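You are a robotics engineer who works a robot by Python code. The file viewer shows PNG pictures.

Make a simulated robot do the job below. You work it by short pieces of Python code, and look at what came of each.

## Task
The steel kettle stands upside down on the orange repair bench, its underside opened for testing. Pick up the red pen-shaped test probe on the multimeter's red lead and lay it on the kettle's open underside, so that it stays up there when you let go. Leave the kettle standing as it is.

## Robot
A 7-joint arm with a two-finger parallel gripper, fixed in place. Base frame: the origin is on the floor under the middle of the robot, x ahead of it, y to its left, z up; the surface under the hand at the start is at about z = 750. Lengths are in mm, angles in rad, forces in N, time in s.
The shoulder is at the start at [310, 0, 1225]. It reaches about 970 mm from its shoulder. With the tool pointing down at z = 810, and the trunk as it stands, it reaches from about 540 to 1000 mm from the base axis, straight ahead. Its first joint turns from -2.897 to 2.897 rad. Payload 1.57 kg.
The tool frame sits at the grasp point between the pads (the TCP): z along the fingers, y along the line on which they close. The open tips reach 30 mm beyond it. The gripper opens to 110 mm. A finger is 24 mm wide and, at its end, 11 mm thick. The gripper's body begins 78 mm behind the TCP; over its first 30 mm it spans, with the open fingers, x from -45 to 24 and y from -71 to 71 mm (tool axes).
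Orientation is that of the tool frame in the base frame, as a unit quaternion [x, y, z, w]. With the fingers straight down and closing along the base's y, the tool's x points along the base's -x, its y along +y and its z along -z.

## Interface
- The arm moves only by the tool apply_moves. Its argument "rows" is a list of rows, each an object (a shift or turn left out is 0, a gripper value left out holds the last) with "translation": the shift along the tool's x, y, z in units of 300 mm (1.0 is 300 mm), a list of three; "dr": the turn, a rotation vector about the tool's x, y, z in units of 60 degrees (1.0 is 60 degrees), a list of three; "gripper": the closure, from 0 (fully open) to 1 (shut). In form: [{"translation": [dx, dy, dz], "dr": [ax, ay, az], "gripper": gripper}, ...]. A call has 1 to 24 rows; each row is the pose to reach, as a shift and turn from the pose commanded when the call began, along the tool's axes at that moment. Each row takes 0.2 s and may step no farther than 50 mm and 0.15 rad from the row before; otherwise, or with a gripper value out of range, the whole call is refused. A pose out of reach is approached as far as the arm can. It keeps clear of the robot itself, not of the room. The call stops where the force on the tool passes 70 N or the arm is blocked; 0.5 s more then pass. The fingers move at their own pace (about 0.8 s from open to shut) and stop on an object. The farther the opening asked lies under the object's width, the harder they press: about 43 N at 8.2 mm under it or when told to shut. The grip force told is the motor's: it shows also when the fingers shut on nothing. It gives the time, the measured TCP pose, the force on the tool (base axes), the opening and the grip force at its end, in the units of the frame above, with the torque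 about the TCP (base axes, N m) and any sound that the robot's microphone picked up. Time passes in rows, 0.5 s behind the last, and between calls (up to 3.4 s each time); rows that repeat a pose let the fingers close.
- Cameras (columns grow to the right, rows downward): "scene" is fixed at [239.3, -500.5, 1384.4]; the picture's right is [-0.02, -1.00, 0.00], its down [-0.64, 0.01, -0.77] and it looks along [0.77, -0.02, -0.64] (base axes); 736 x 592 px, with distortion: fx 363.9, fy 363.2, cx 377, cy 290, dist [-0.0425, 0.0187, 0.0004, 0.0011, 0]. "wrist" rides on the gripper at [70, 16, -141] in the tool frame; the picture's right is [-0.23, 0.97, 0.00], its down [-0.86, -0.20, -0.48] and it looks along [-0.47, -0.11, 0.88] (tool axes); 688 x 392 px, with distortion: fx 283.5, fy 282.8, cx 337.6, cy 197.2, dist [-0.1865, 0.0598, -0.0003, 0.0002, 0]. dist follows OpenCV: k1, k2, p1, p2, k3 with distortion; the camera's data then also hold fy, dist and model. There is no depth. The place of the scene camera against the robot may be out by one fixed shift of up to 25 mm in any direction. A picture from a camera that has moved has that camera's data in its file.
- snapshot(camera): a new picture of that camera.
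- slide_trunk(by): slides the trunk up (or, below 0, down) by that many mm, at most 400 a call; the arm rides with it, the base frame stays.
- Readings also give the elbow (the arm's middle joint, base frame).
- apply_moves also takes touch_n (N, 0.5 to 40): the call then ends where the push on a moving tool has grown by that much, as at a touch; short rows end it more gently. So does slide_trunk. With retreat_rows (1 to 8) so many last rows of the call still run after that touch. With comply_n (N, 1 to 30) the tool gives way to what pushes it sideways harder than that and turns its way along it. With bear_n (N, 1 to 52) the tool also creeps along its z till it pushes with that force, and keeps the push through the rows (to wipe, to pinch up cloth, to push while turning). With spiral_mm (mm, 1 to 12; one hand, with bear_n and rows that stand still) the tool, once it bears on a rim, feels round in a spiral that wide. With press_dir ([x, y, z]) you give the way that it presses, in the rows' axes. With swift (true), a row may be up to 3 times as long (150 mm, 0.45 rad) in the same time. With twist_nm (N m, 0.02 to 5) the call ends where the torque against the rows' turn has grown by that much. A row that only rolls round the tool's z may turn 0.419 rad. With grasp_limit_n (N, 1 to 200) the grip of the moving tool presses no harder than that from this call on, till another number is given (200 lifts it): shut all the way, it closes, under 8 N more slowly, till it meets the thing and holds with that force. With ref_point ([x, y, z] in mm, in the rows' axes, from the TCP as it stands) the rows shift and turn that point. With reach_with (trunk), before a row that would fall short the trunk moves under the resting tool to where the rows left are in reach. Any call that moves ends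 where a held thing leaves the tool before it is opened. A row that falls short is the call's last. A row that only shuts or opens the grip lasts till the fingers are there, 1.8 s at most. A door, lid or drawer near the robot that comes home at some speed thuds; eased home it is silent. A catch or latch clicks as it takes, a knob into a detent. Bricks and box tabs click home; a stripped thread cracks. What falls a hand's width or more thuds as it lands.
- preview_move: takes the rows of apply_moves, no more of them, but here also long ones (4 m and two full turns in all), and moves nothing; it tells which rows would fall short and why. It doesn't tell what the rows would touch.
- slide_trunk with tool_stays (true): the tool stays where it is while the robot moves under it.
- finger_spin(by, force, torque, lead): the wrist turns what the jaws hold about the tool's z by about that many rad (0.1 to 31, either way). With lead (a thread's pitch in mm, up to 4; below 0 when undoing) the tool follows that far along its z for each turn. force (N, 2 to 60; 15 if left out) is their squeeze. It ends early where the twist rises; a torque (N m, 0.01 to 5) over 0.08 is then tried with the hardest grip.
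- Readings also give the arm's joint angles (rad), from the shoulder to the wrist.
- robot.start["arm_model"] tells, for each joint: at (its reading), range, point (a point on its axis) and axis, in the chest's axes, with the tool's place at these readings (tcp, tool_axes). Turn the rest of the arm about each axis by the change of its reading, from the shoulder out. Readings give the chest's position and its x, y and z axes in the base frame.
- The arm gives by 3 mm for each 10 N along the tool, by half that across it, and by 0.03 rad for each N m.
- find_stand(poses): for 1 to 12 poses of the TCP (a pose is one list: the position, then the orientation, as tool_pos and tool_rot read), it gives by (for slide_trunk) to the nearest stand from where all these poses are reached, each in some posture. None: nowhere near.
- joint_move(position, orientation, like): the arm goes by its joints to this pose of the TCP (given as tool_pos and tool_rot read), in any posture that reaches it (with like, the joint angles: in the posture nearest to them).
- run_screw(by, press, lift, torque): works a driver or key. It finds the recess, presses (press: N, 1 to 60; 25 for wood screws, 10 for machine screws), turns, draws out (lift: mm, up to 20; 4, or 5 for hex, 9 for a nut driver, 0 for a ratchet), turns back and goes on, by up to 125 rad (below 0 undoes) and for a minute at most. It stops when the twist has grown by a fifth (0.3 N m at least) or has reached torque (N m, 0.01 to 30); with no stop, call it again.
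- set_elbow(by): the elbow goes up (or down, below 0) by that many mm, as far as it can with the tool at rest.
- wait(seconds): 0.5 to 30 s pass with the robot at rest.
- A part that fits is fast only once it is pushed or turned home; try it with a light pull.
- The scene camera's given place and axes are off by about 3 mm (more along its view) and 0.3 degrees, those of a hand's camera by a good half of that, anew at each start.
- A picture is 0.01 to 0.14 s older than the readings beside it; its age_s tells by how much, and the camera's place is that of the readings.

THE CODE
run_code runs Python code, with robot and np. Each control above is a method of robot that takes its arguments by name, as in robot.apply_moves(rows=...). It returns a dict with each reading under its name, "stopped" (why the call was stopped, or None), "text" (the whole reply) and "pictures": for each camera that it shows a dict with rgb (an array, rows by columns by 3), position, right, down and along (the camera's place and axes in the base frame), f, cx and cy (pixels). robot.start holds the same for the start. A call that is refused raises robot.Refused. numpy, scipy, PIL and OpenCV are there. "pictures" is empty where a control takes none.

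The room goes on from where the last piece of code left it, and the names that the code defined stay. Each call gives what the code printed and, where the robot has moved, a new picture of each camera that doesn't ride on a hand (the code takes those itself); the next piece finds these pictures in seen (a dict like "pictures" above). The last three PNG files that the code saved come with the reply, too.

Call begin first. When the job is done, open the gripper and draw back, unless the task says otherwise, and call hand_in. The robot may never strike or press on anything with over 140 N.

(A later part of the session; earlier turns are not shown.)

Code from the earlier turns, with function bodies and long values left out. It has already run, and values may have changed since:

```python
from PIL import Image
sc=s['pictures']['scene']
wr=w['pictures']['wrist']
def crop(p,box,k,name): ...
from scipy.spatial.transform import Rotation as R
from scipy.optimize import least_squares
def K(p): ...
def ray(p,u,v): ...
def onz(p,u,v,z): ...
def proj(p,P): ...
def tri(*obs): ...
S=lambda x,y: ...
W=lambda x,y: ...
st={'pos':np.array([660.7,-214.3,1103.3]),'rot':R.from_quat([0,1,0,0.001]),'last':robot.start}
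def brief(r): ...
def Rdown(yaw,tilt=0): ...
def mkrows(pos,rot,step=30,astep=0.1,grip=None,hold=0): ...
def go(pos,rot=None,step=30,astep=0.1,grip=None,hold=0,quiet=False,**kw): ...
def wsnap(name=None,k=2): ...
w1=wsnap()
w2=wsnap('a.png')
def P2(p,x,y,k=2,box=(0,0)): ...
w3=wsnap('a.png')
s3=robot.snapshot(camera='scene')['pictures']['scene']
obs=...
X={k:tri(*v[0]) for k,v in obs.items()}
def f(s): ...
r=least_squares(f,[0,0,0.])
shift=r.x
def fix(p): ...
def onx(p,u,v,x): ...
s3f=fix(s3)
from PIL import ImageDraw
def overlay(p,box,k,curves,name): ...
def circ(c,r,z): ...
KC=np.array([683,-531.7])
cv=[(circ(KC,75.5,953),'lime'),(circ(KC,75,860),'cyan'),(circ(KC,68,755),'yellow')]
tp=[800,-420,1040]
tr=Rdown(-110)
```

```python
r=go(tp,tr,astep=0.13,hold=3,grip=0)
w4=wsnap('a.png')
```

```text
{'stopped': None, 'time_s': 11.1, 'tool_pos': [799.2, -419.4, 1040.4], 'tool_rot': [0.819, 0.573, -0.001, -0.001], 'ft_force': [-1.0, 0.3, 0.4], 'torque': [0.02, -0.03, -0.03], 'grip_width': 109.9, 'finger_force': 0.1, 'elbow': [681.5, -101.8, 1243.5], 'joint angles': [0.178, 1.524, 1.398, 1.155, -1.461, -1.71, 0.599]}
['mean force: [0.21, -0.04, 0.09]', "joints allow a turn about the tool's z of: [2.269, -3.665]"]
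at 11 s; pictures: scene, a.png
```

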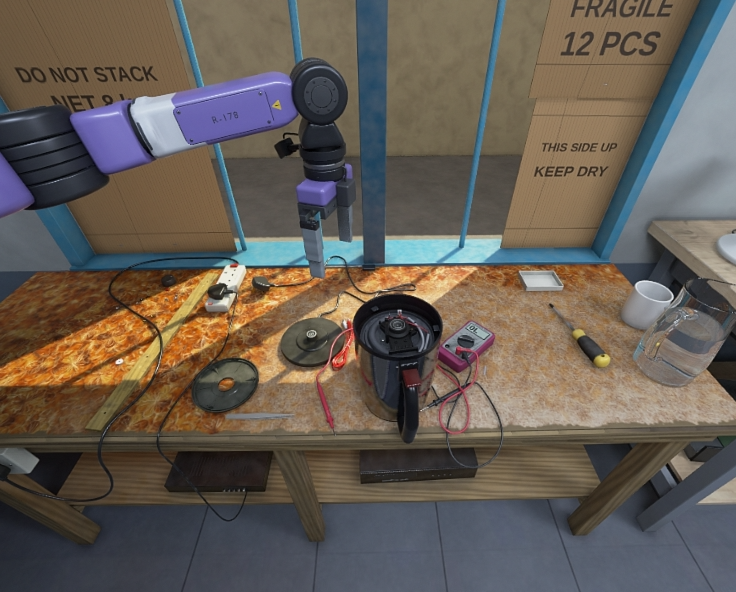

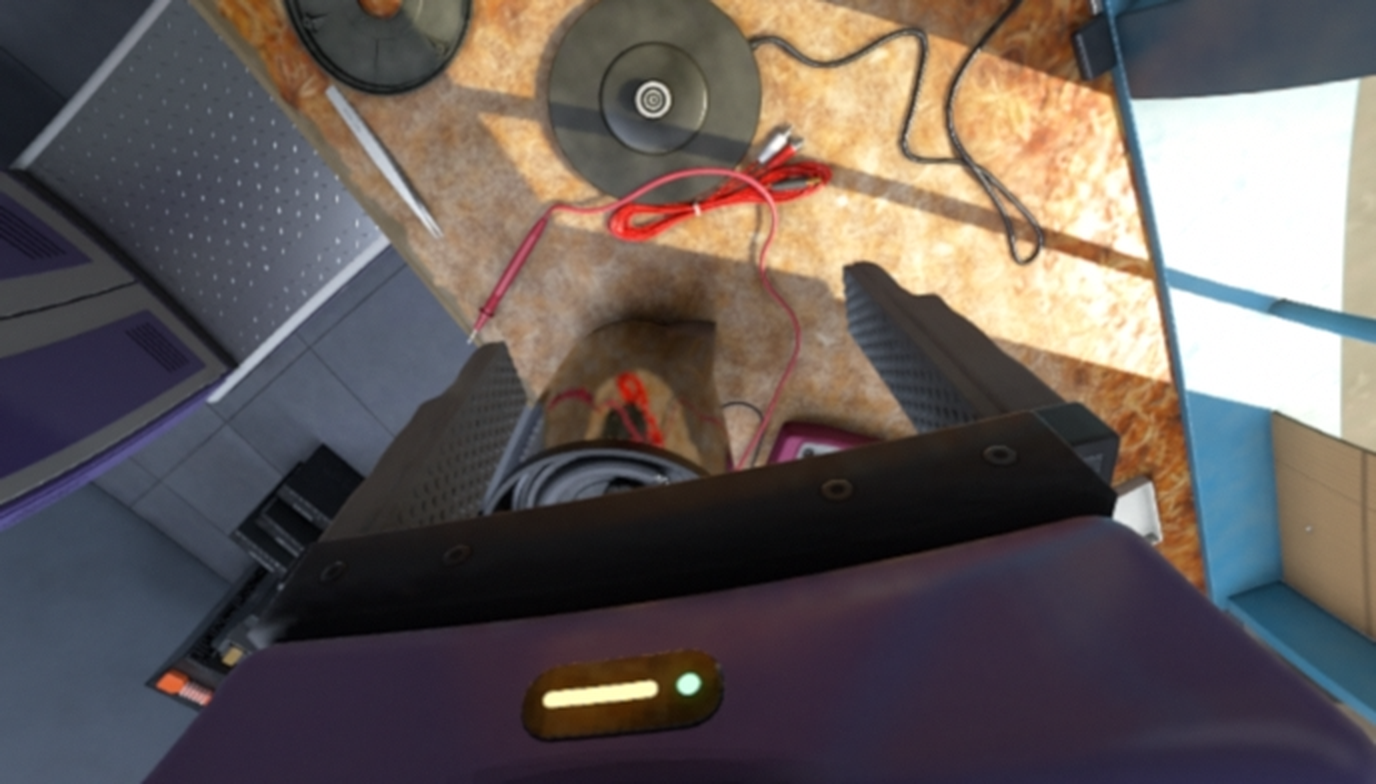

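```python
path=np.array([onz(*P2(w4,*q),z) for q,z in [((549,210),756),((600,209),760),((650,185),770),((700,171),772),((750,180),770),((774,212),762),((763,272),754),((798,325),752),((790,372),752),((765,420),752),((738,467),752)]])
print(path, np.cumsum(np.linalg.norm(np.diff(path,axis=0),axis=1)))
print('spout',onz(*P2(w4,714,322),752))
for k,q in (('tip',(469,344)),('guard',(487,312)),('back',(549,211)),('bconn',(653,99)),('tw',(441,238))):
    print(k,tri(*obs[k][0],P2(w4,*q)))
crop(w4,(220,50,440,250),5,'b.png')
r=go([690,-360,1040],Rdown(20),astep=0.13,hold=0,grip=0.7)
print(robot.preview_move(rows=mkrows([680,-375,900],Rdown(20)))['text'])
print(robot.preview_move(rows=mkrows([668,-392,780],Rdown(20)))['text'])
```

```text
[[ 718.5 -370.8  756. ]
 [ 751.4 -391.4  760. ]
 [ 792.9 -396.4  770. ]
 [ 827.5 -407.1  772. ]
 [ 853.8 -431.3  770. ]
 [ 857.4 -462.   762. ]
 [ 827.7 -500.2  754. ]
 [ 830.2 -555.2  752. ]
 [ 804.5 -589.8  752. ]
 [ 763.6 -620.1  752. ]
 [ 717.8 -651.6  752. ]] [ 39.1  82.  118.4 154.2 186.1 235.1 290.2 333.3 384.2 439.8]
spout [ 773.5 -516.   752. ]
tip (array([ 591.8, -419.1,  755.8]), [2.0, 0.9, 2.2, 1.1])
guard (array([ 624. , -407.5,  757.2]), [2.2, 2.6, 2.4, 0.1, 2.1])
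back (array([ 714.8, -373.4,  751.3]), [1.9, 2.5, 0.6, 0.6, 2.6])
bconn (array([ 826.2, -350.4,  779.5]), [0.6, 1.1, 1.5, 1.2])
tw (array([ 634.6, -338.3,  758.6]), [0.8, 0.9, 1.1, 0.7, 1.5])
{'stopped': None, 'time_s': 15.1, 'tool_pos': [690.4, -359.9, 1038.9], 'tool_rot': [-0.173, 0.985, -0.001, -0.001], 'ft_force': [0.1, -0.6, -0.6], 'torque': [0.02, 0.04, 0.04], 'grip_width': 33.5, 'finger_force': 0.0, 'elbow': [691.6, -20.2, 1234.4], 'joint angles': [-0.042, 1.515, 1.428, 1.74, -1.541, -1.717, -2.042]}
["joints allow a turn about the tool's z of: [4.887, -0.873]"]
every row is in reach
every row is in reach
at 15 s; pictures: scene, b.png
```

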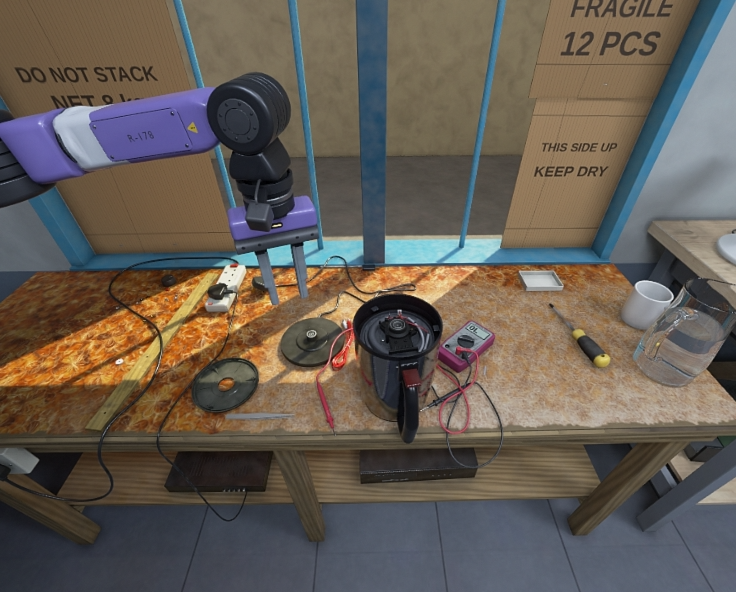

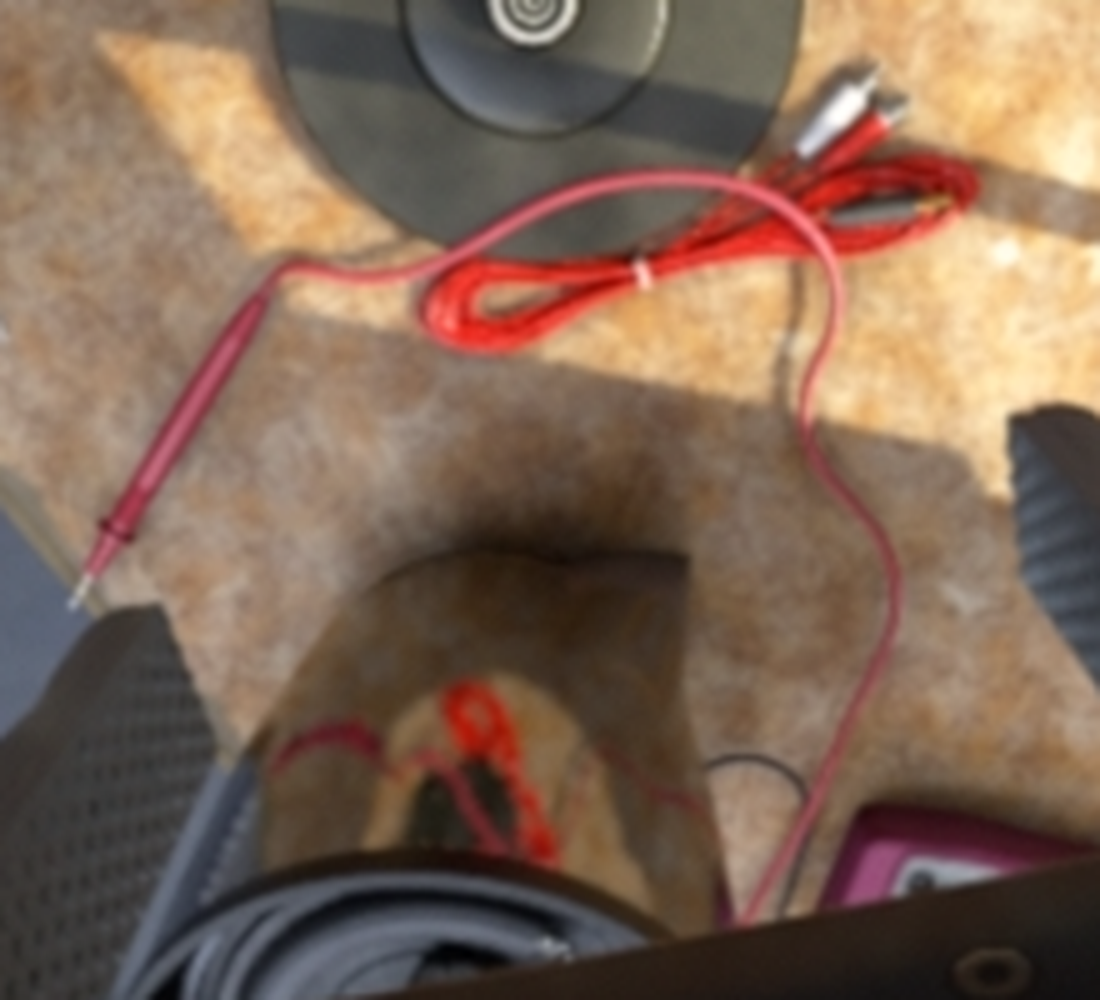

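```python
r=go([672,-365,930],Rdown(20),hold=3,step=25)
w5=wsnap()
r=go([664,-372,835],Rdown(20),hold=3,step=20,touch_n=6)
w6=wsnap('a.png')
crop(w5,(0,0,688,392),2,'b.png')
```

```text
{'stopped': None, 'time_s': 16.9, 'tool_pos': [673.6, -364.6, 930.9], 'tool_rot': [-0.172, 0.985, -0.001, -0.001], 'ft_force': [0.6, -0.2, -0.6], 'torque': [-0.01, 0.0, 0.02], 'grip_width': 33.5, 'finger_force': 0.0, 'elbow': [686.3, -25.2, 1169.7], 'joint angles': [-0.038, 1.363, 1.573, 1.761, -1.368, -1.604, -2.065]}
['mean force: [0.1, 0.09, 0.03]', "joints allow a turn about the tool's z of: [5.061, -1.047]"]
{'stopped': None, 'time_s': 21.5, 'tool_pos': [661.1, -372.2, 834.8], 'tool_rot': [-0.172, 0.985, -0.001, -0.001], 'ft_force': [-0.6, 0.5, 0.2], 'torque': [-0.01, -0.03, 0.01], 'grip_width': 33.5, 'finger_force': 0.0, 'elbow': [670.2, -32.3, 1123.5], 'joint angles': [-0.014, 1.244, 1.702, 1.679, -1.234, -1.478, -2.047]}
['mean force: [-0.37, -0.18, -0.02]', "joints allow a turn about the tool's z of: [5.061, -1.222]"]
at 22 s; pictures: scene, a.png, b.png
```

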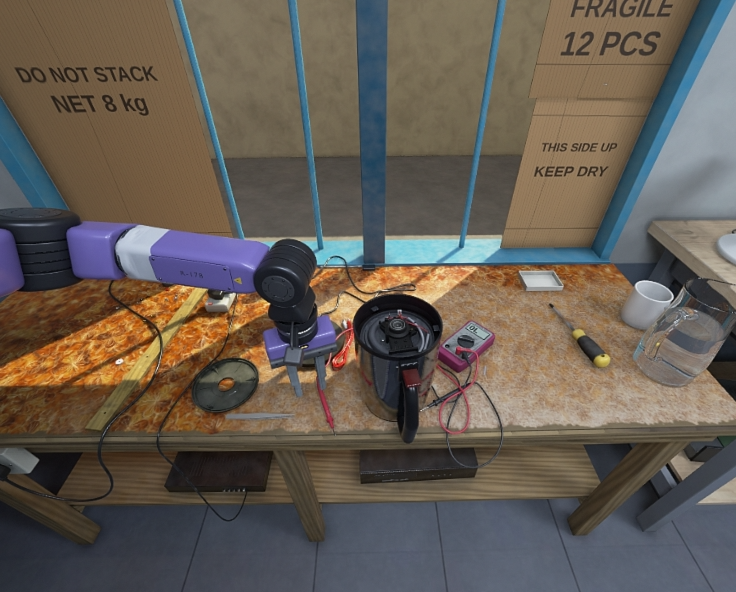

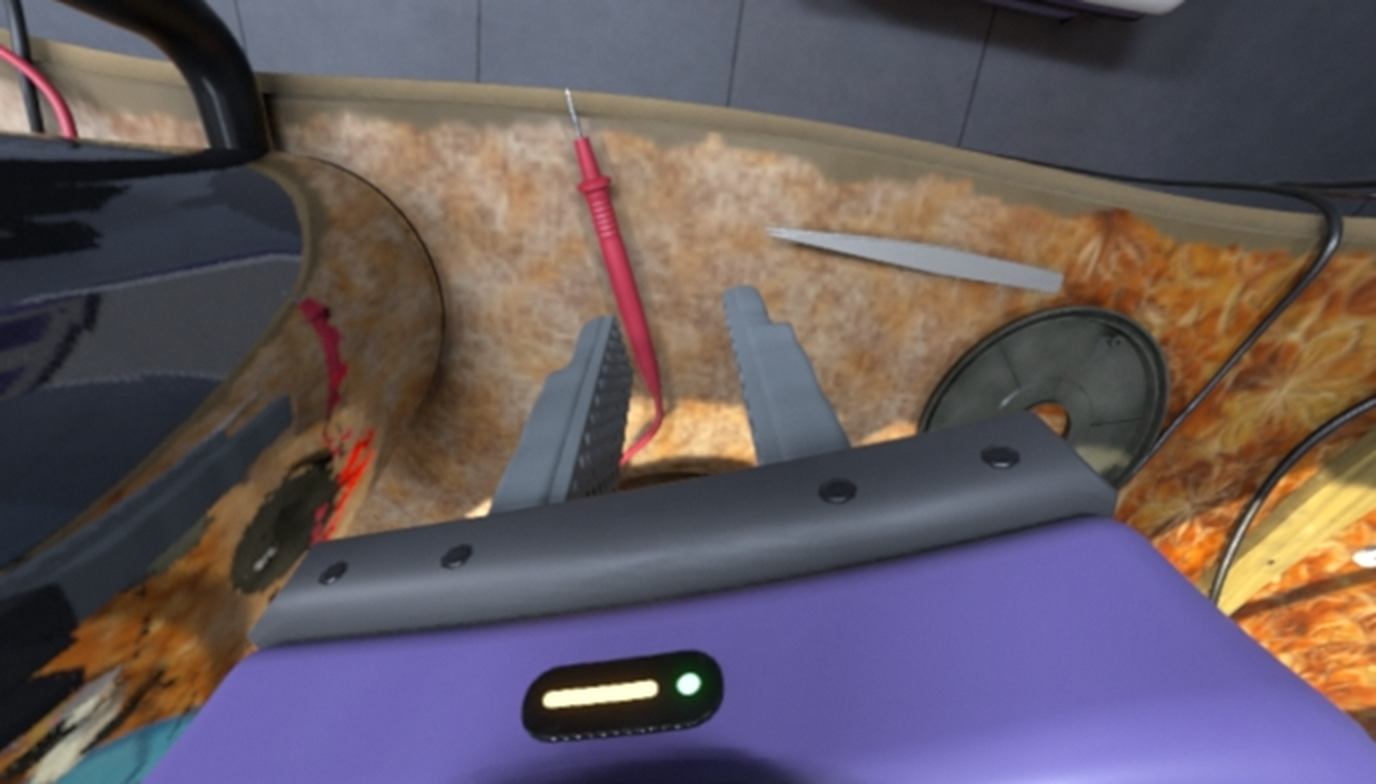

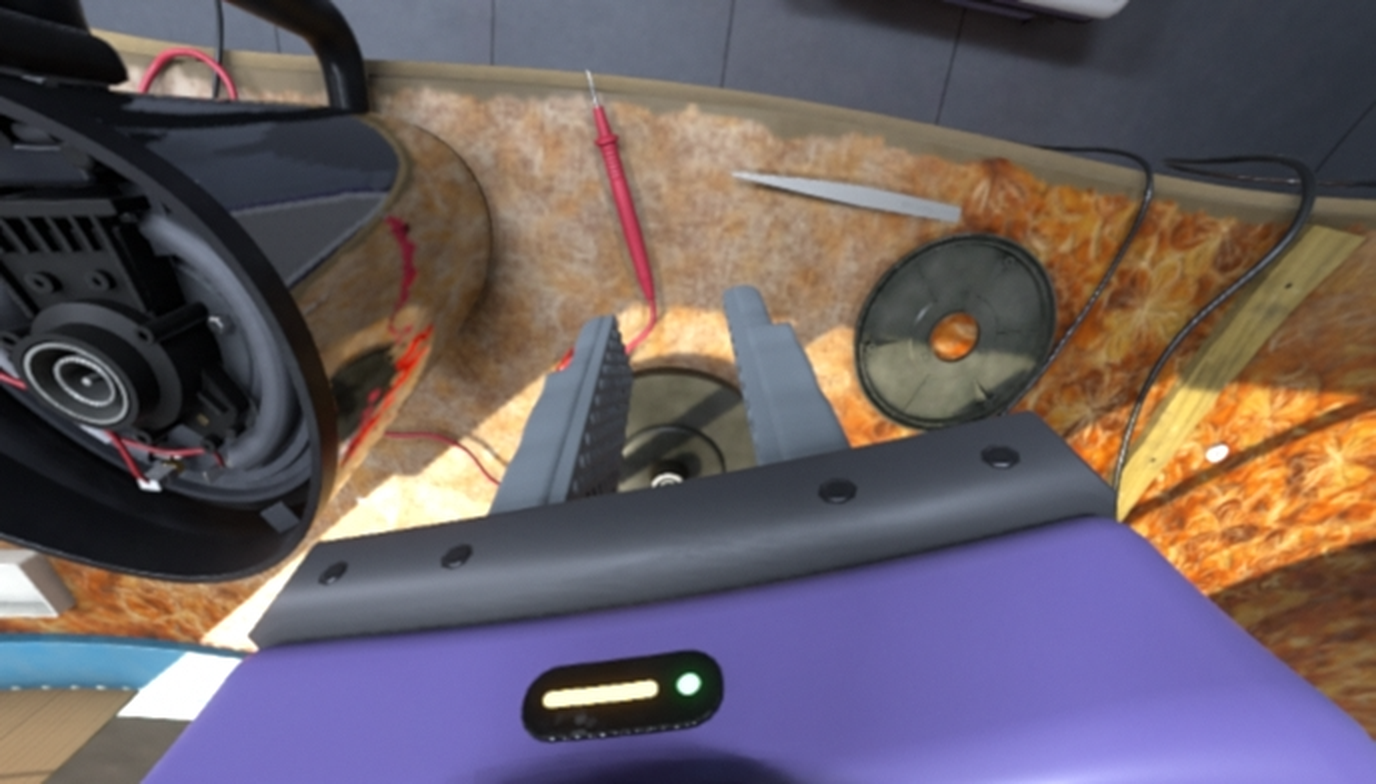

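```python
for k,q5,q6,q4 in (('tip',(588,71),(567,90),(469,344)),('guard',(607,142),(594,185),(487,312)),('back',(651,300),(659,398),(549,211))):
    print(k,tri(*obs[k][0],P2(w4,*q4),P2(w5,*q5),P2(w6,*q6)), onz(*P2(w5,*q5),756),onz(*P2(w6,*q6),756))
print('nose',onz(*P2(w6,582,139),756))
a=onz(*P2(w6,608,280),756);b=onz(*P2(w6,633,274),756);print(a,b,np.linalg.norm(a-b))
a=onz(*P2(w6,578,189),756);b=onz(*P2(w6,610,181),756);print(a,b,np.linalg.norm(a-b))
L=st['last'];Rm=R.from_quat(L['tool_rot']);Pm=np.array(L['tool_pos'])
cv=[]
for sy in (-1,1):
    pts=np.array([[12,sy*16.75,30],[-12,sy*16.75,30],[-12,sy*27.75,30],[12,sy*27.75,30],[12,sy*16.75,30],[12,sy*16.75,0]])
    cv.append((Pm+Rm.apply(pts),'lime'))
overlay(w6,(240,30,420,250),5,cv,'a.png')
crop(w5,(0,70,180,300),5,'b.png')
```

```text
tip (array([ 591.2, -419.2,  755. ]), [2.6, 0.5, 1.9, 1.2, 1.3, 0.4]) [ 589.9 -419.1  756. ] [ 591.  -418.6  756. ]
guard (array([ 624.1, -407.1,  757.2]), [2.5, 2.7, 2.2, 0.3, 1.8, 1.0, 0.8]) [ 624.7 -406.5  756. ] [ 624.1 -406.5  756. ]
back (array([ 714.5, -373.5,  750.6]), [2.2, 2.1, 1.0, 1.0, 2.6, 2.4, 1.0]) [ 710.4 -374.4  756. ] [ 712.1 -372.7  756. ]
nose [ 607.8 -412.1  756. ]
[ 660.9 -398.6  756. ] [ 657.3 -388.8  756. ] 10.382546739934993
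[ 626.2 -412.5  756. ] [ 622.  -400.6  756. ] 12.552967743547443
at 22 s; pictures: a.png, b.png
```

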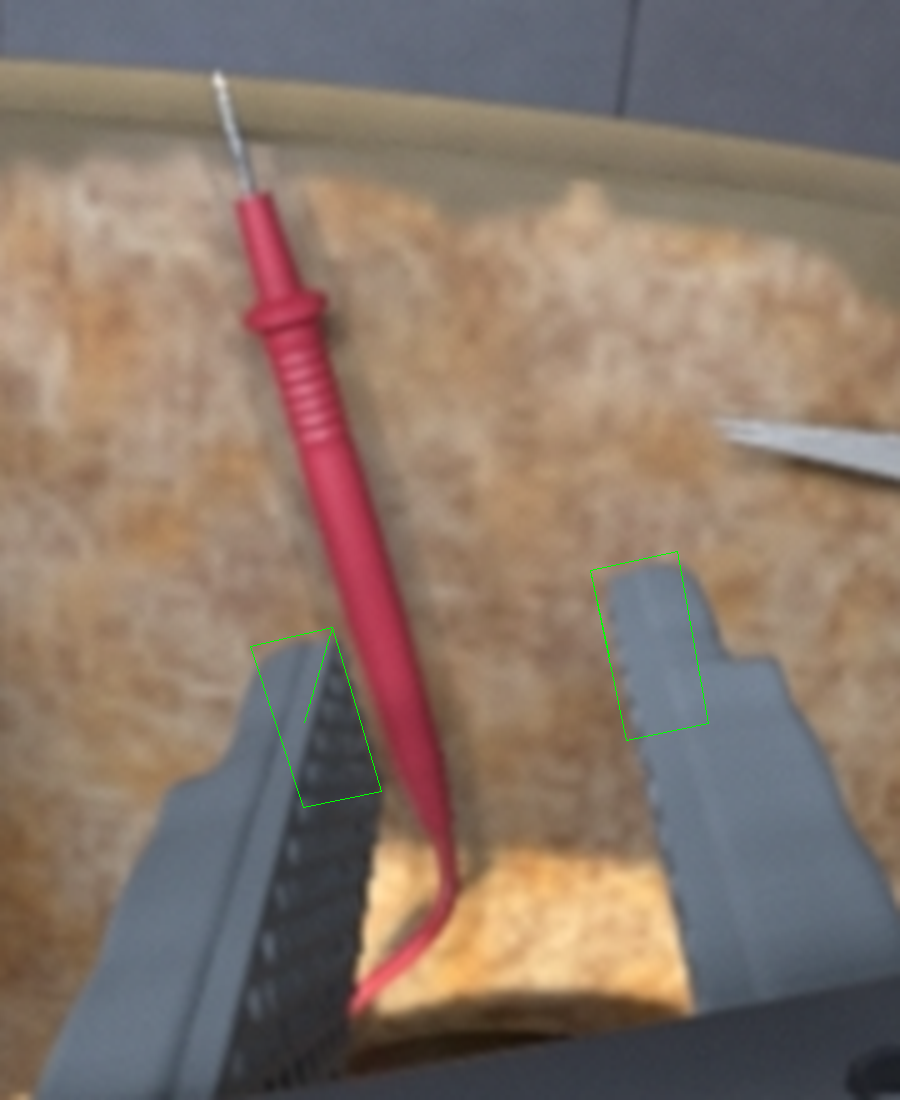

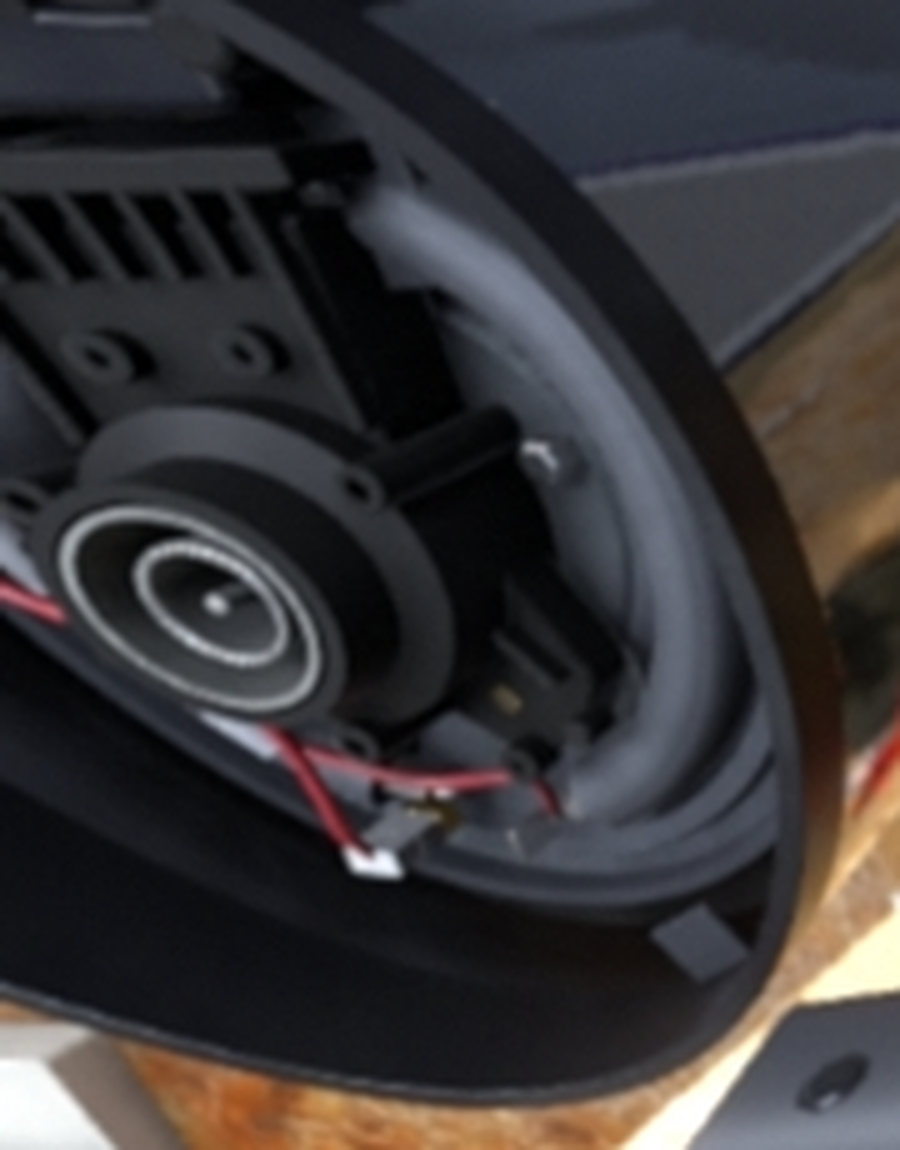

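```python
yaw=20.5;u=np.array([np.cos(np.radians(yaw)),np.sin(np.radians(yaw)),0]);n=np.array([-u[1],u[0],0]);ez=np.array([0,0,1.])
TIP=np.array([591,-418.8,0]);G=TIP+86*u;print(G)
r=go(G+10*n+ez*812,Rdown(yaw),step=10,touch_n=4,grip=0.76,quiet=True)
r=go(G+2*n+ez*796,Rdown(yaw),step=6,touch_n=4,hold=3)
w7=wsnap('a.png')
```

```text
[ 671.6 -388.7    0. ]
{'stopped': None, 'time_s': 24.4, 'tool_pos': [669.8, -387.2, 796.2], 'tool_rot': [-0.177, 0.984, -0.001, -0.002], 'ft_force': [0.2, -0.7, -0.1], 'torque': [0.02, -0.01, -0.01], 'grip_width': 26.6, 'finger_force': 0.1, 'elbow': [662.0, -54.3, 1103.2], 'joint angles': [0.042, 1.201, 1.726, 1.552, -1.204, -1.417, -2.004]}
['mean force: [0.04, 0.03, -0.22]', "joints allow a turn about the tool's z of: [5.061, -1.571]"]
at 24 s; pictures: scene, a.png
```

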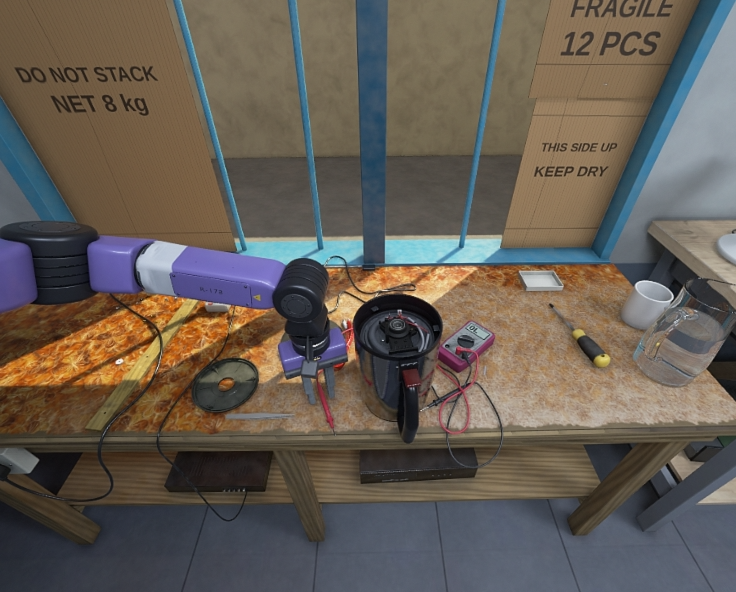

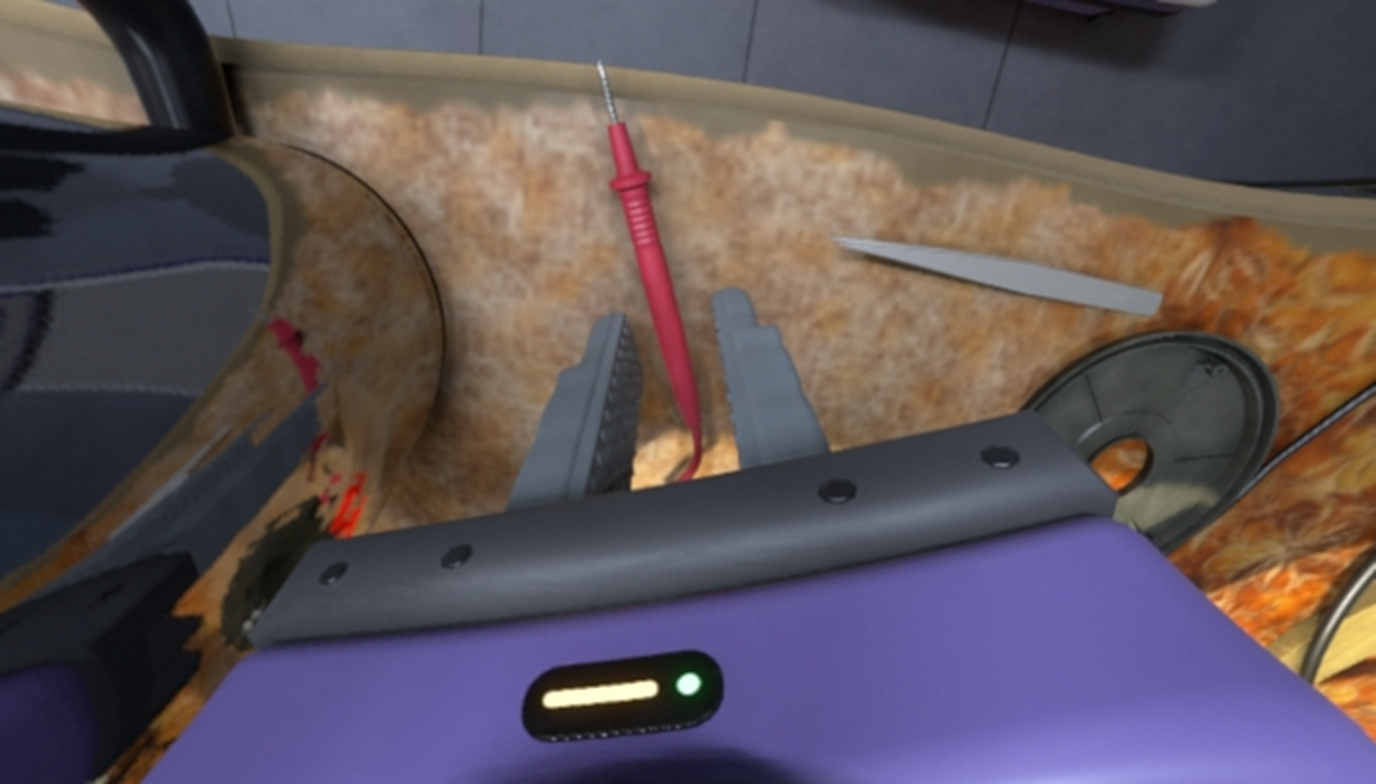

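```python
def intool(P,L=None):
    L=L or st['last'];return R.from_quat(L['tool_rot']).inv().apply(np.array(P)-L['tool_pos'])
for q in [(600,62),(630,181),(664,310),(696,428)]:
    P=onz(*P2(w7,*q),755.5);print(P,intool(P))
r=go(G+ez*786,step=5,touch_n=3,quiet=True)
r=go(G+ez*776,step=1.0,touch_n=2.5)
w8=wsnap('a.png')
```

```text
[ 589.8 -419.6  755.5] [86.1 -2.5 41.1]
[ 623.5 -407.4  755.5] [50.2 -2.7 40.9]
[ 664.5 -391.9  755.5] [ 6.4 -2.5 40.7]
[ 709.4 -374.6  755.5] [-41.7  -1.9  40.5]
!! resync
{'stopped': "stopped in row 9: the force on the tool changed by as much as was asked; the commanded pose now lies on the row's line, as far along as the tool got", 'time_s': 27.7, 'tool_pos': [669.4, -388.9, 780.5], 'tool_rot': [-0.175, 0.985, 0.0, -0.002], 'ft_force': [1.3, -0.1, 0.1], 'torque': [-0.01, 0.01, 0.03], 'grip_width': 26.6, 'finger_force': 0.1, 'elbow': [654.7, -54.2, 1095.7], 'joint angles': [0.052, 1.176, 1.735, 1.518, -1.183, -1.398, -1.99]}
["joints allow a turn about the tool's z of: [5.061, -1.571]", "stopped in row 9: the force on the tool changed by as much as was asked; the commanded pose now lies on the row's line, as far along as the tool got"]
at 28 s; pictures: scene, a.png
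```

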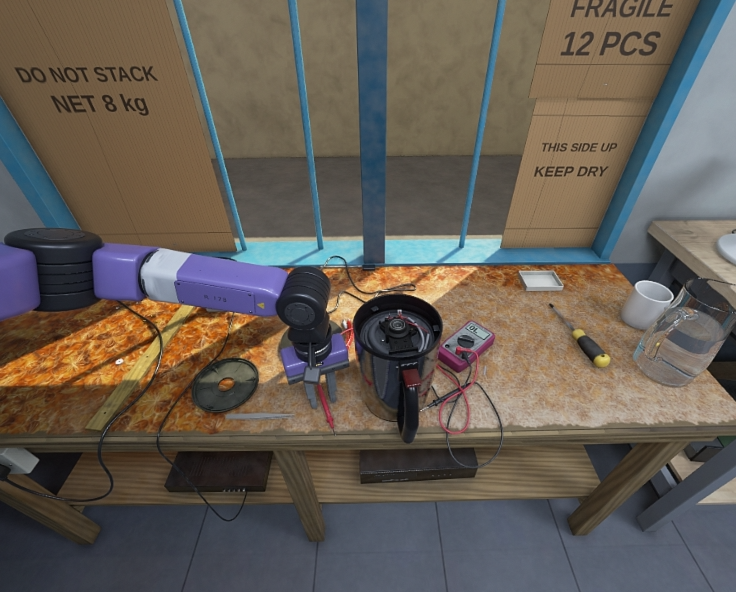

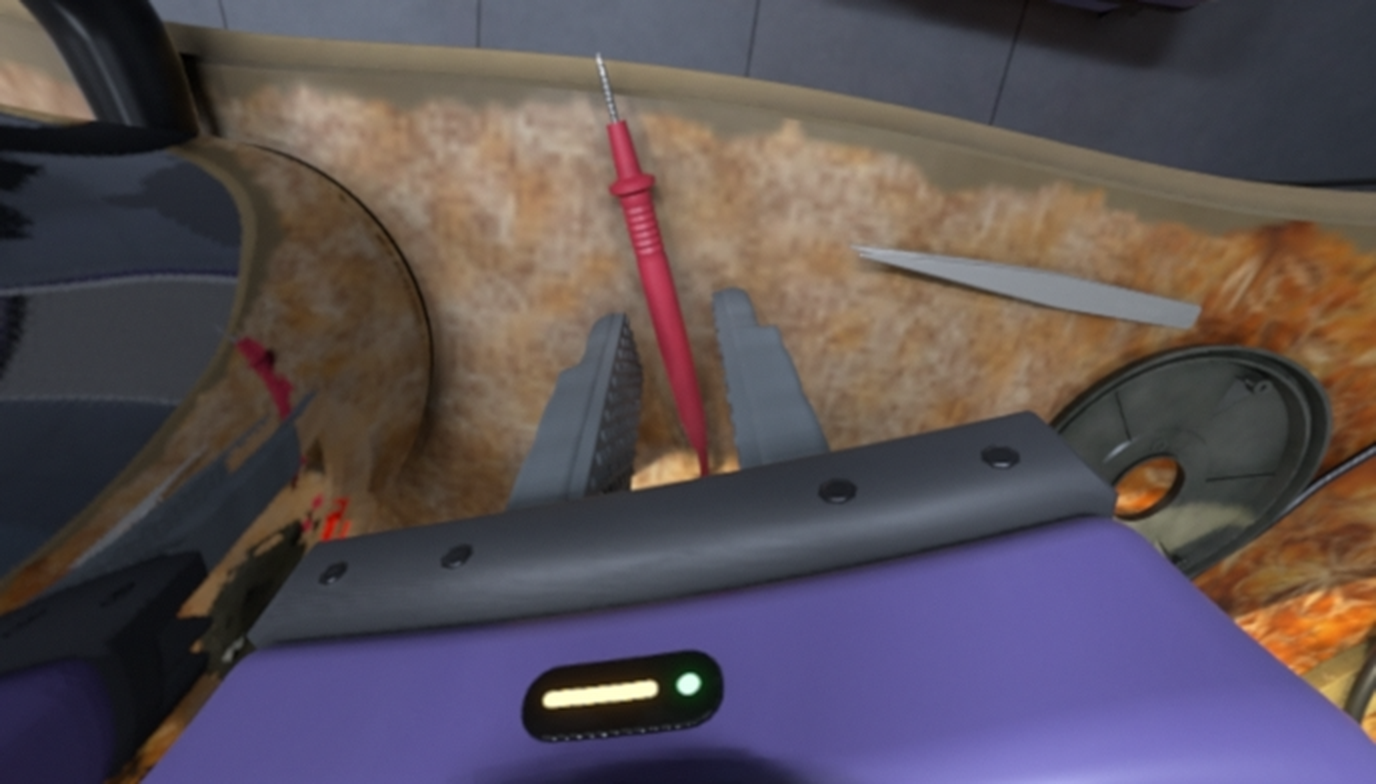

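```python
r=robot.apply_moves(rows=[{'translation':[0,0,0],'gripper':1.0}]*6,grasp_limit_n=18);brief(r);st['last']=r
w9=wsnap('a.png')
```

```text
{'stopped': None, 'time_s': 30.2, 'tool_pos': [671.4, -388.8, 780.6], 'tool_rot': [-0.175, 0.985, 0.001, -0.001], 'ft_force': [0.3, -0.2, 0.8], 'torque': [0.04, 0.01, -0.03], 'grip_width': 7.7, 'finger_force': 29.6, 'elbow': [657.6, -57.1, 1097.5], 'joint angles': [0.052, 1.176, 1.733, 1.518, -1.182, -1.4, -1.991]}
['mean force: [0.09, 0.22, 1.04]', "joints allow a turn about the tool's z of: [5.061, -1.571]"]
at 30 s; pictures: scene, a.png
```

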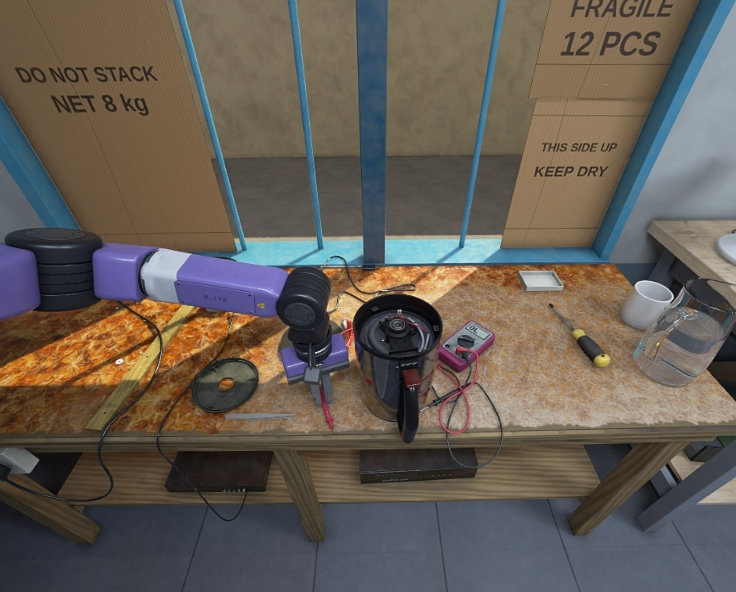

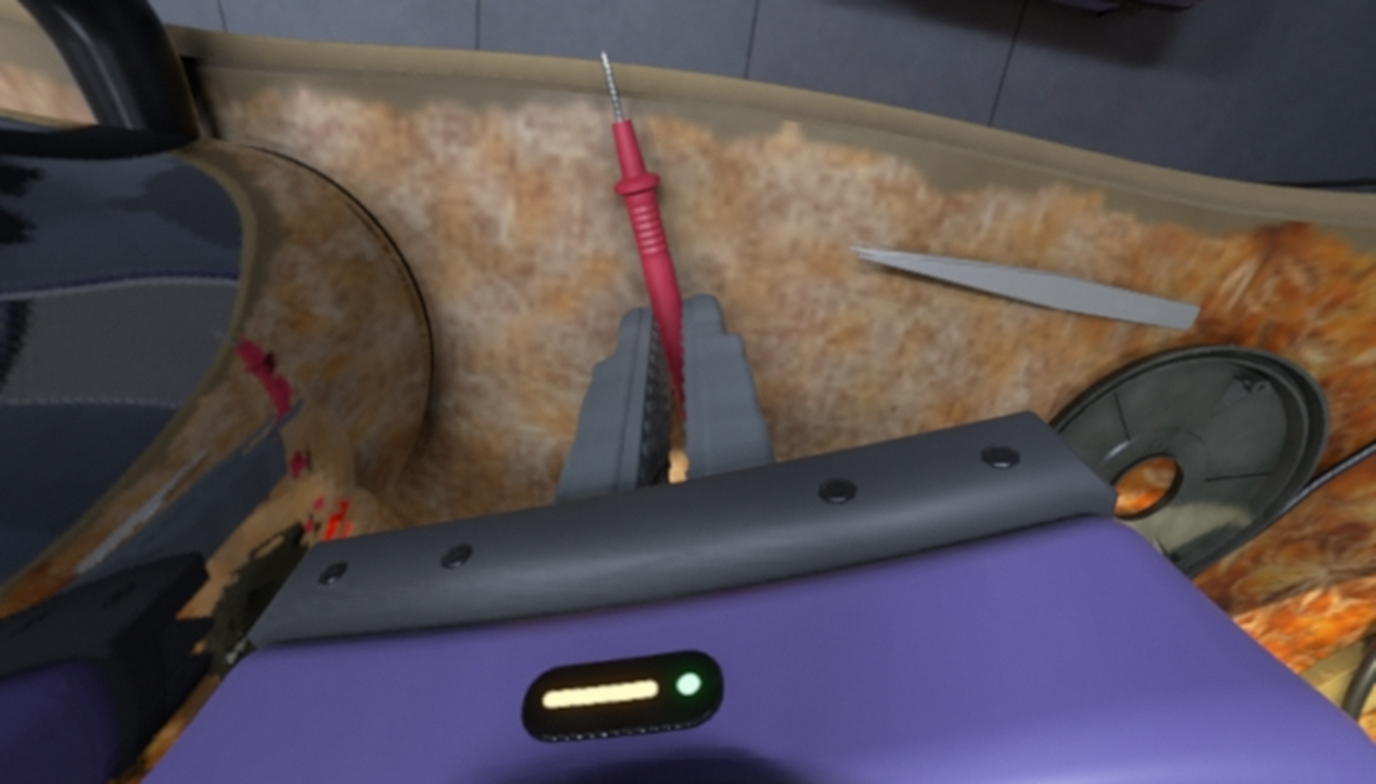

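```python
st['pos']=G+ez*780.3;st['rot']=Rdown(yaw)
r=go(G+6*n+10*u+ez*850,step=7,hold=2)
w10=wsnap('a.png')
s=robot.snapshot(camera='scene')['pictures']['scene'];crop(s,(250,240,530,480),4,'b.png')
```

```text
{'stopped': None, 'time_s': 32.9, 'tool_pos': [678.9, -378.1, 850.6], 'tool_rot': [-0.176, 0.984, -0.001, -0.001], 'ft_force': [-0.4, -0.1, -0.6], 'torque': [0.03, -0.01, 0.0], 'grip_width': 7.7, 'finger_force': 29.6, 'elbow': [671.4, -40.7, 1127.4], 'joint angles': [0.007, 1.264, 1.662, 1.63, -1.26, -1.501, -2.016]}
['mean force: [-0.35, 0.1, -0.15]', "joints allow a turn about the tool's z of: [5.061, -1.222]"]
at 33 s; pictures: scene, a.png, b.png
```

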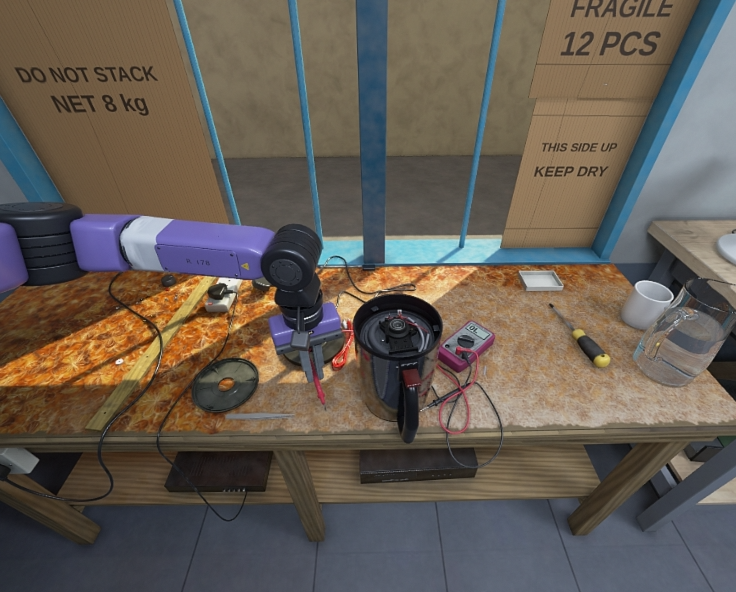

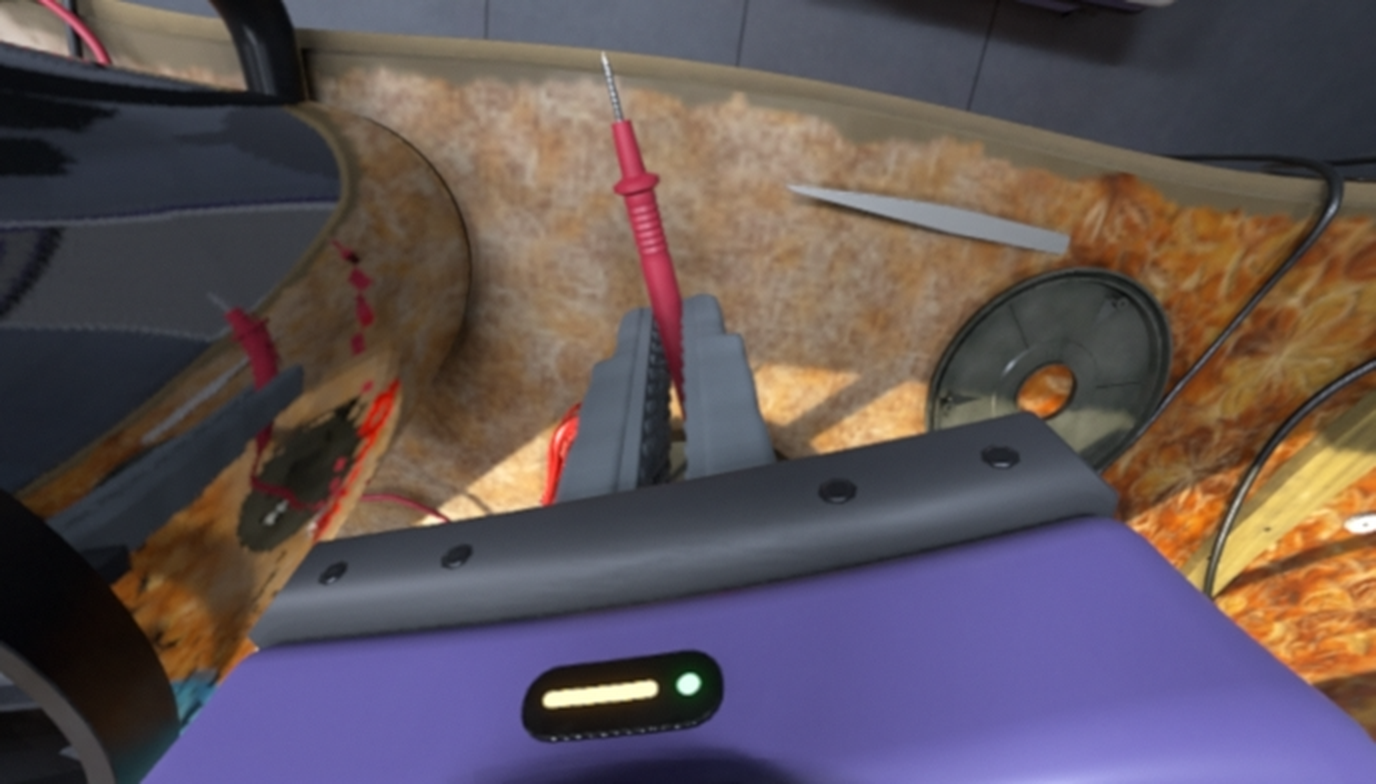

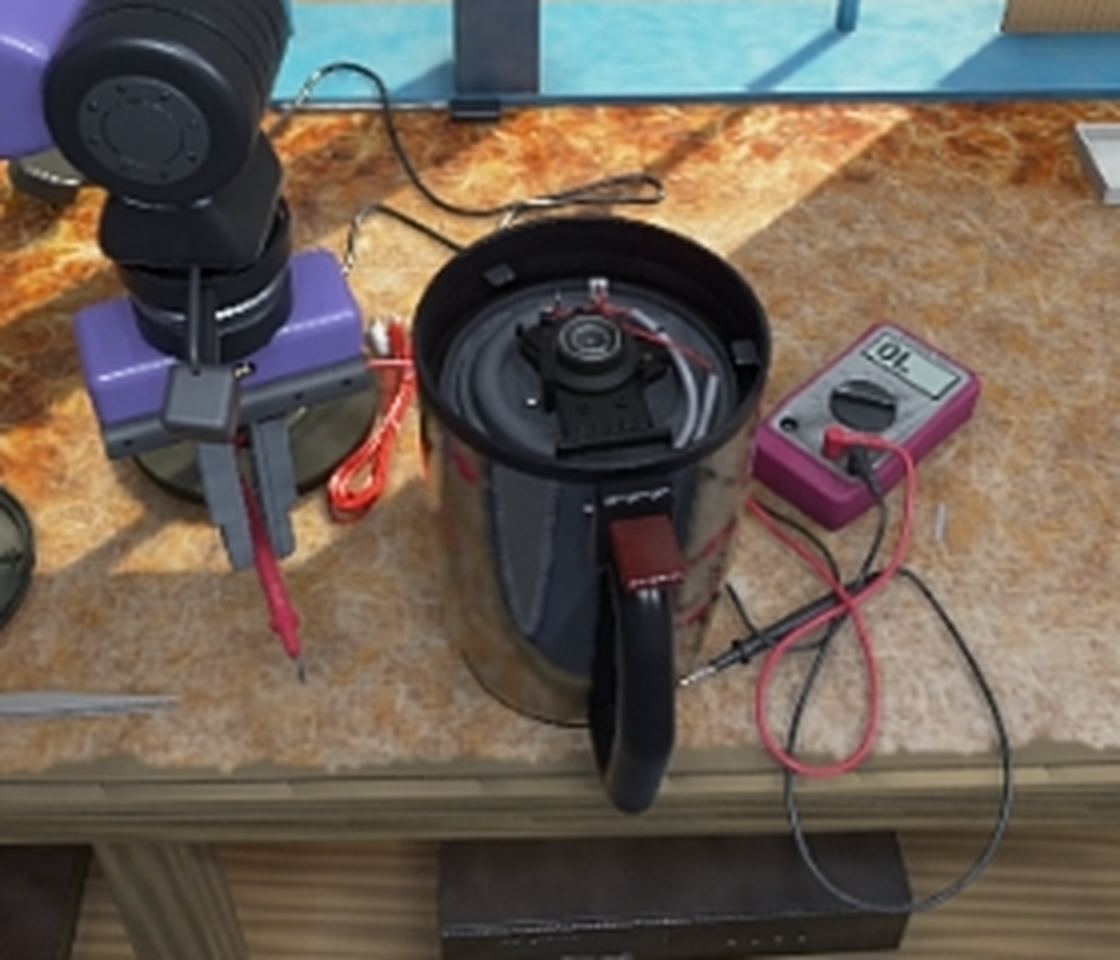

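```python
r=go([745,-385,930],Rdown(yaw),step=12,quiet=True)
r=go([765,-410,1010],Rdown(yaw),step=12,hold=2)
w11=wsnap('a.png')
s=robot.snapshot(camera='scene')['pictures']['scene'];crop(s,(250,220,530,480),4,'b.png')
```

```text
{'stopped': None, 'time_s': 37.1, 'tool_pos': [763.1, -410.8, 1008.1], 'tool_rot': [-0.176, 0.984, 0.001, 0.0], 'ft_force': [0.2, 0.3, 0.4], 'torque': [-0.02, 0.04, 0.03], 'grip_width': 7.7, 'finger_force': 29.3, 'elbow': [681.0, -78.4, 1222.9], 'joint angles': [0.113, 1.485, 1.447, 1.342, -1.461, -1.672, -1.799]}
['mean force: [0.47, 0.27, -0.19]', "joints allow a turn about the tool's z of: [4.712, -1.222]"]
at 37 s; pictures: scene, a.png, b.png
```

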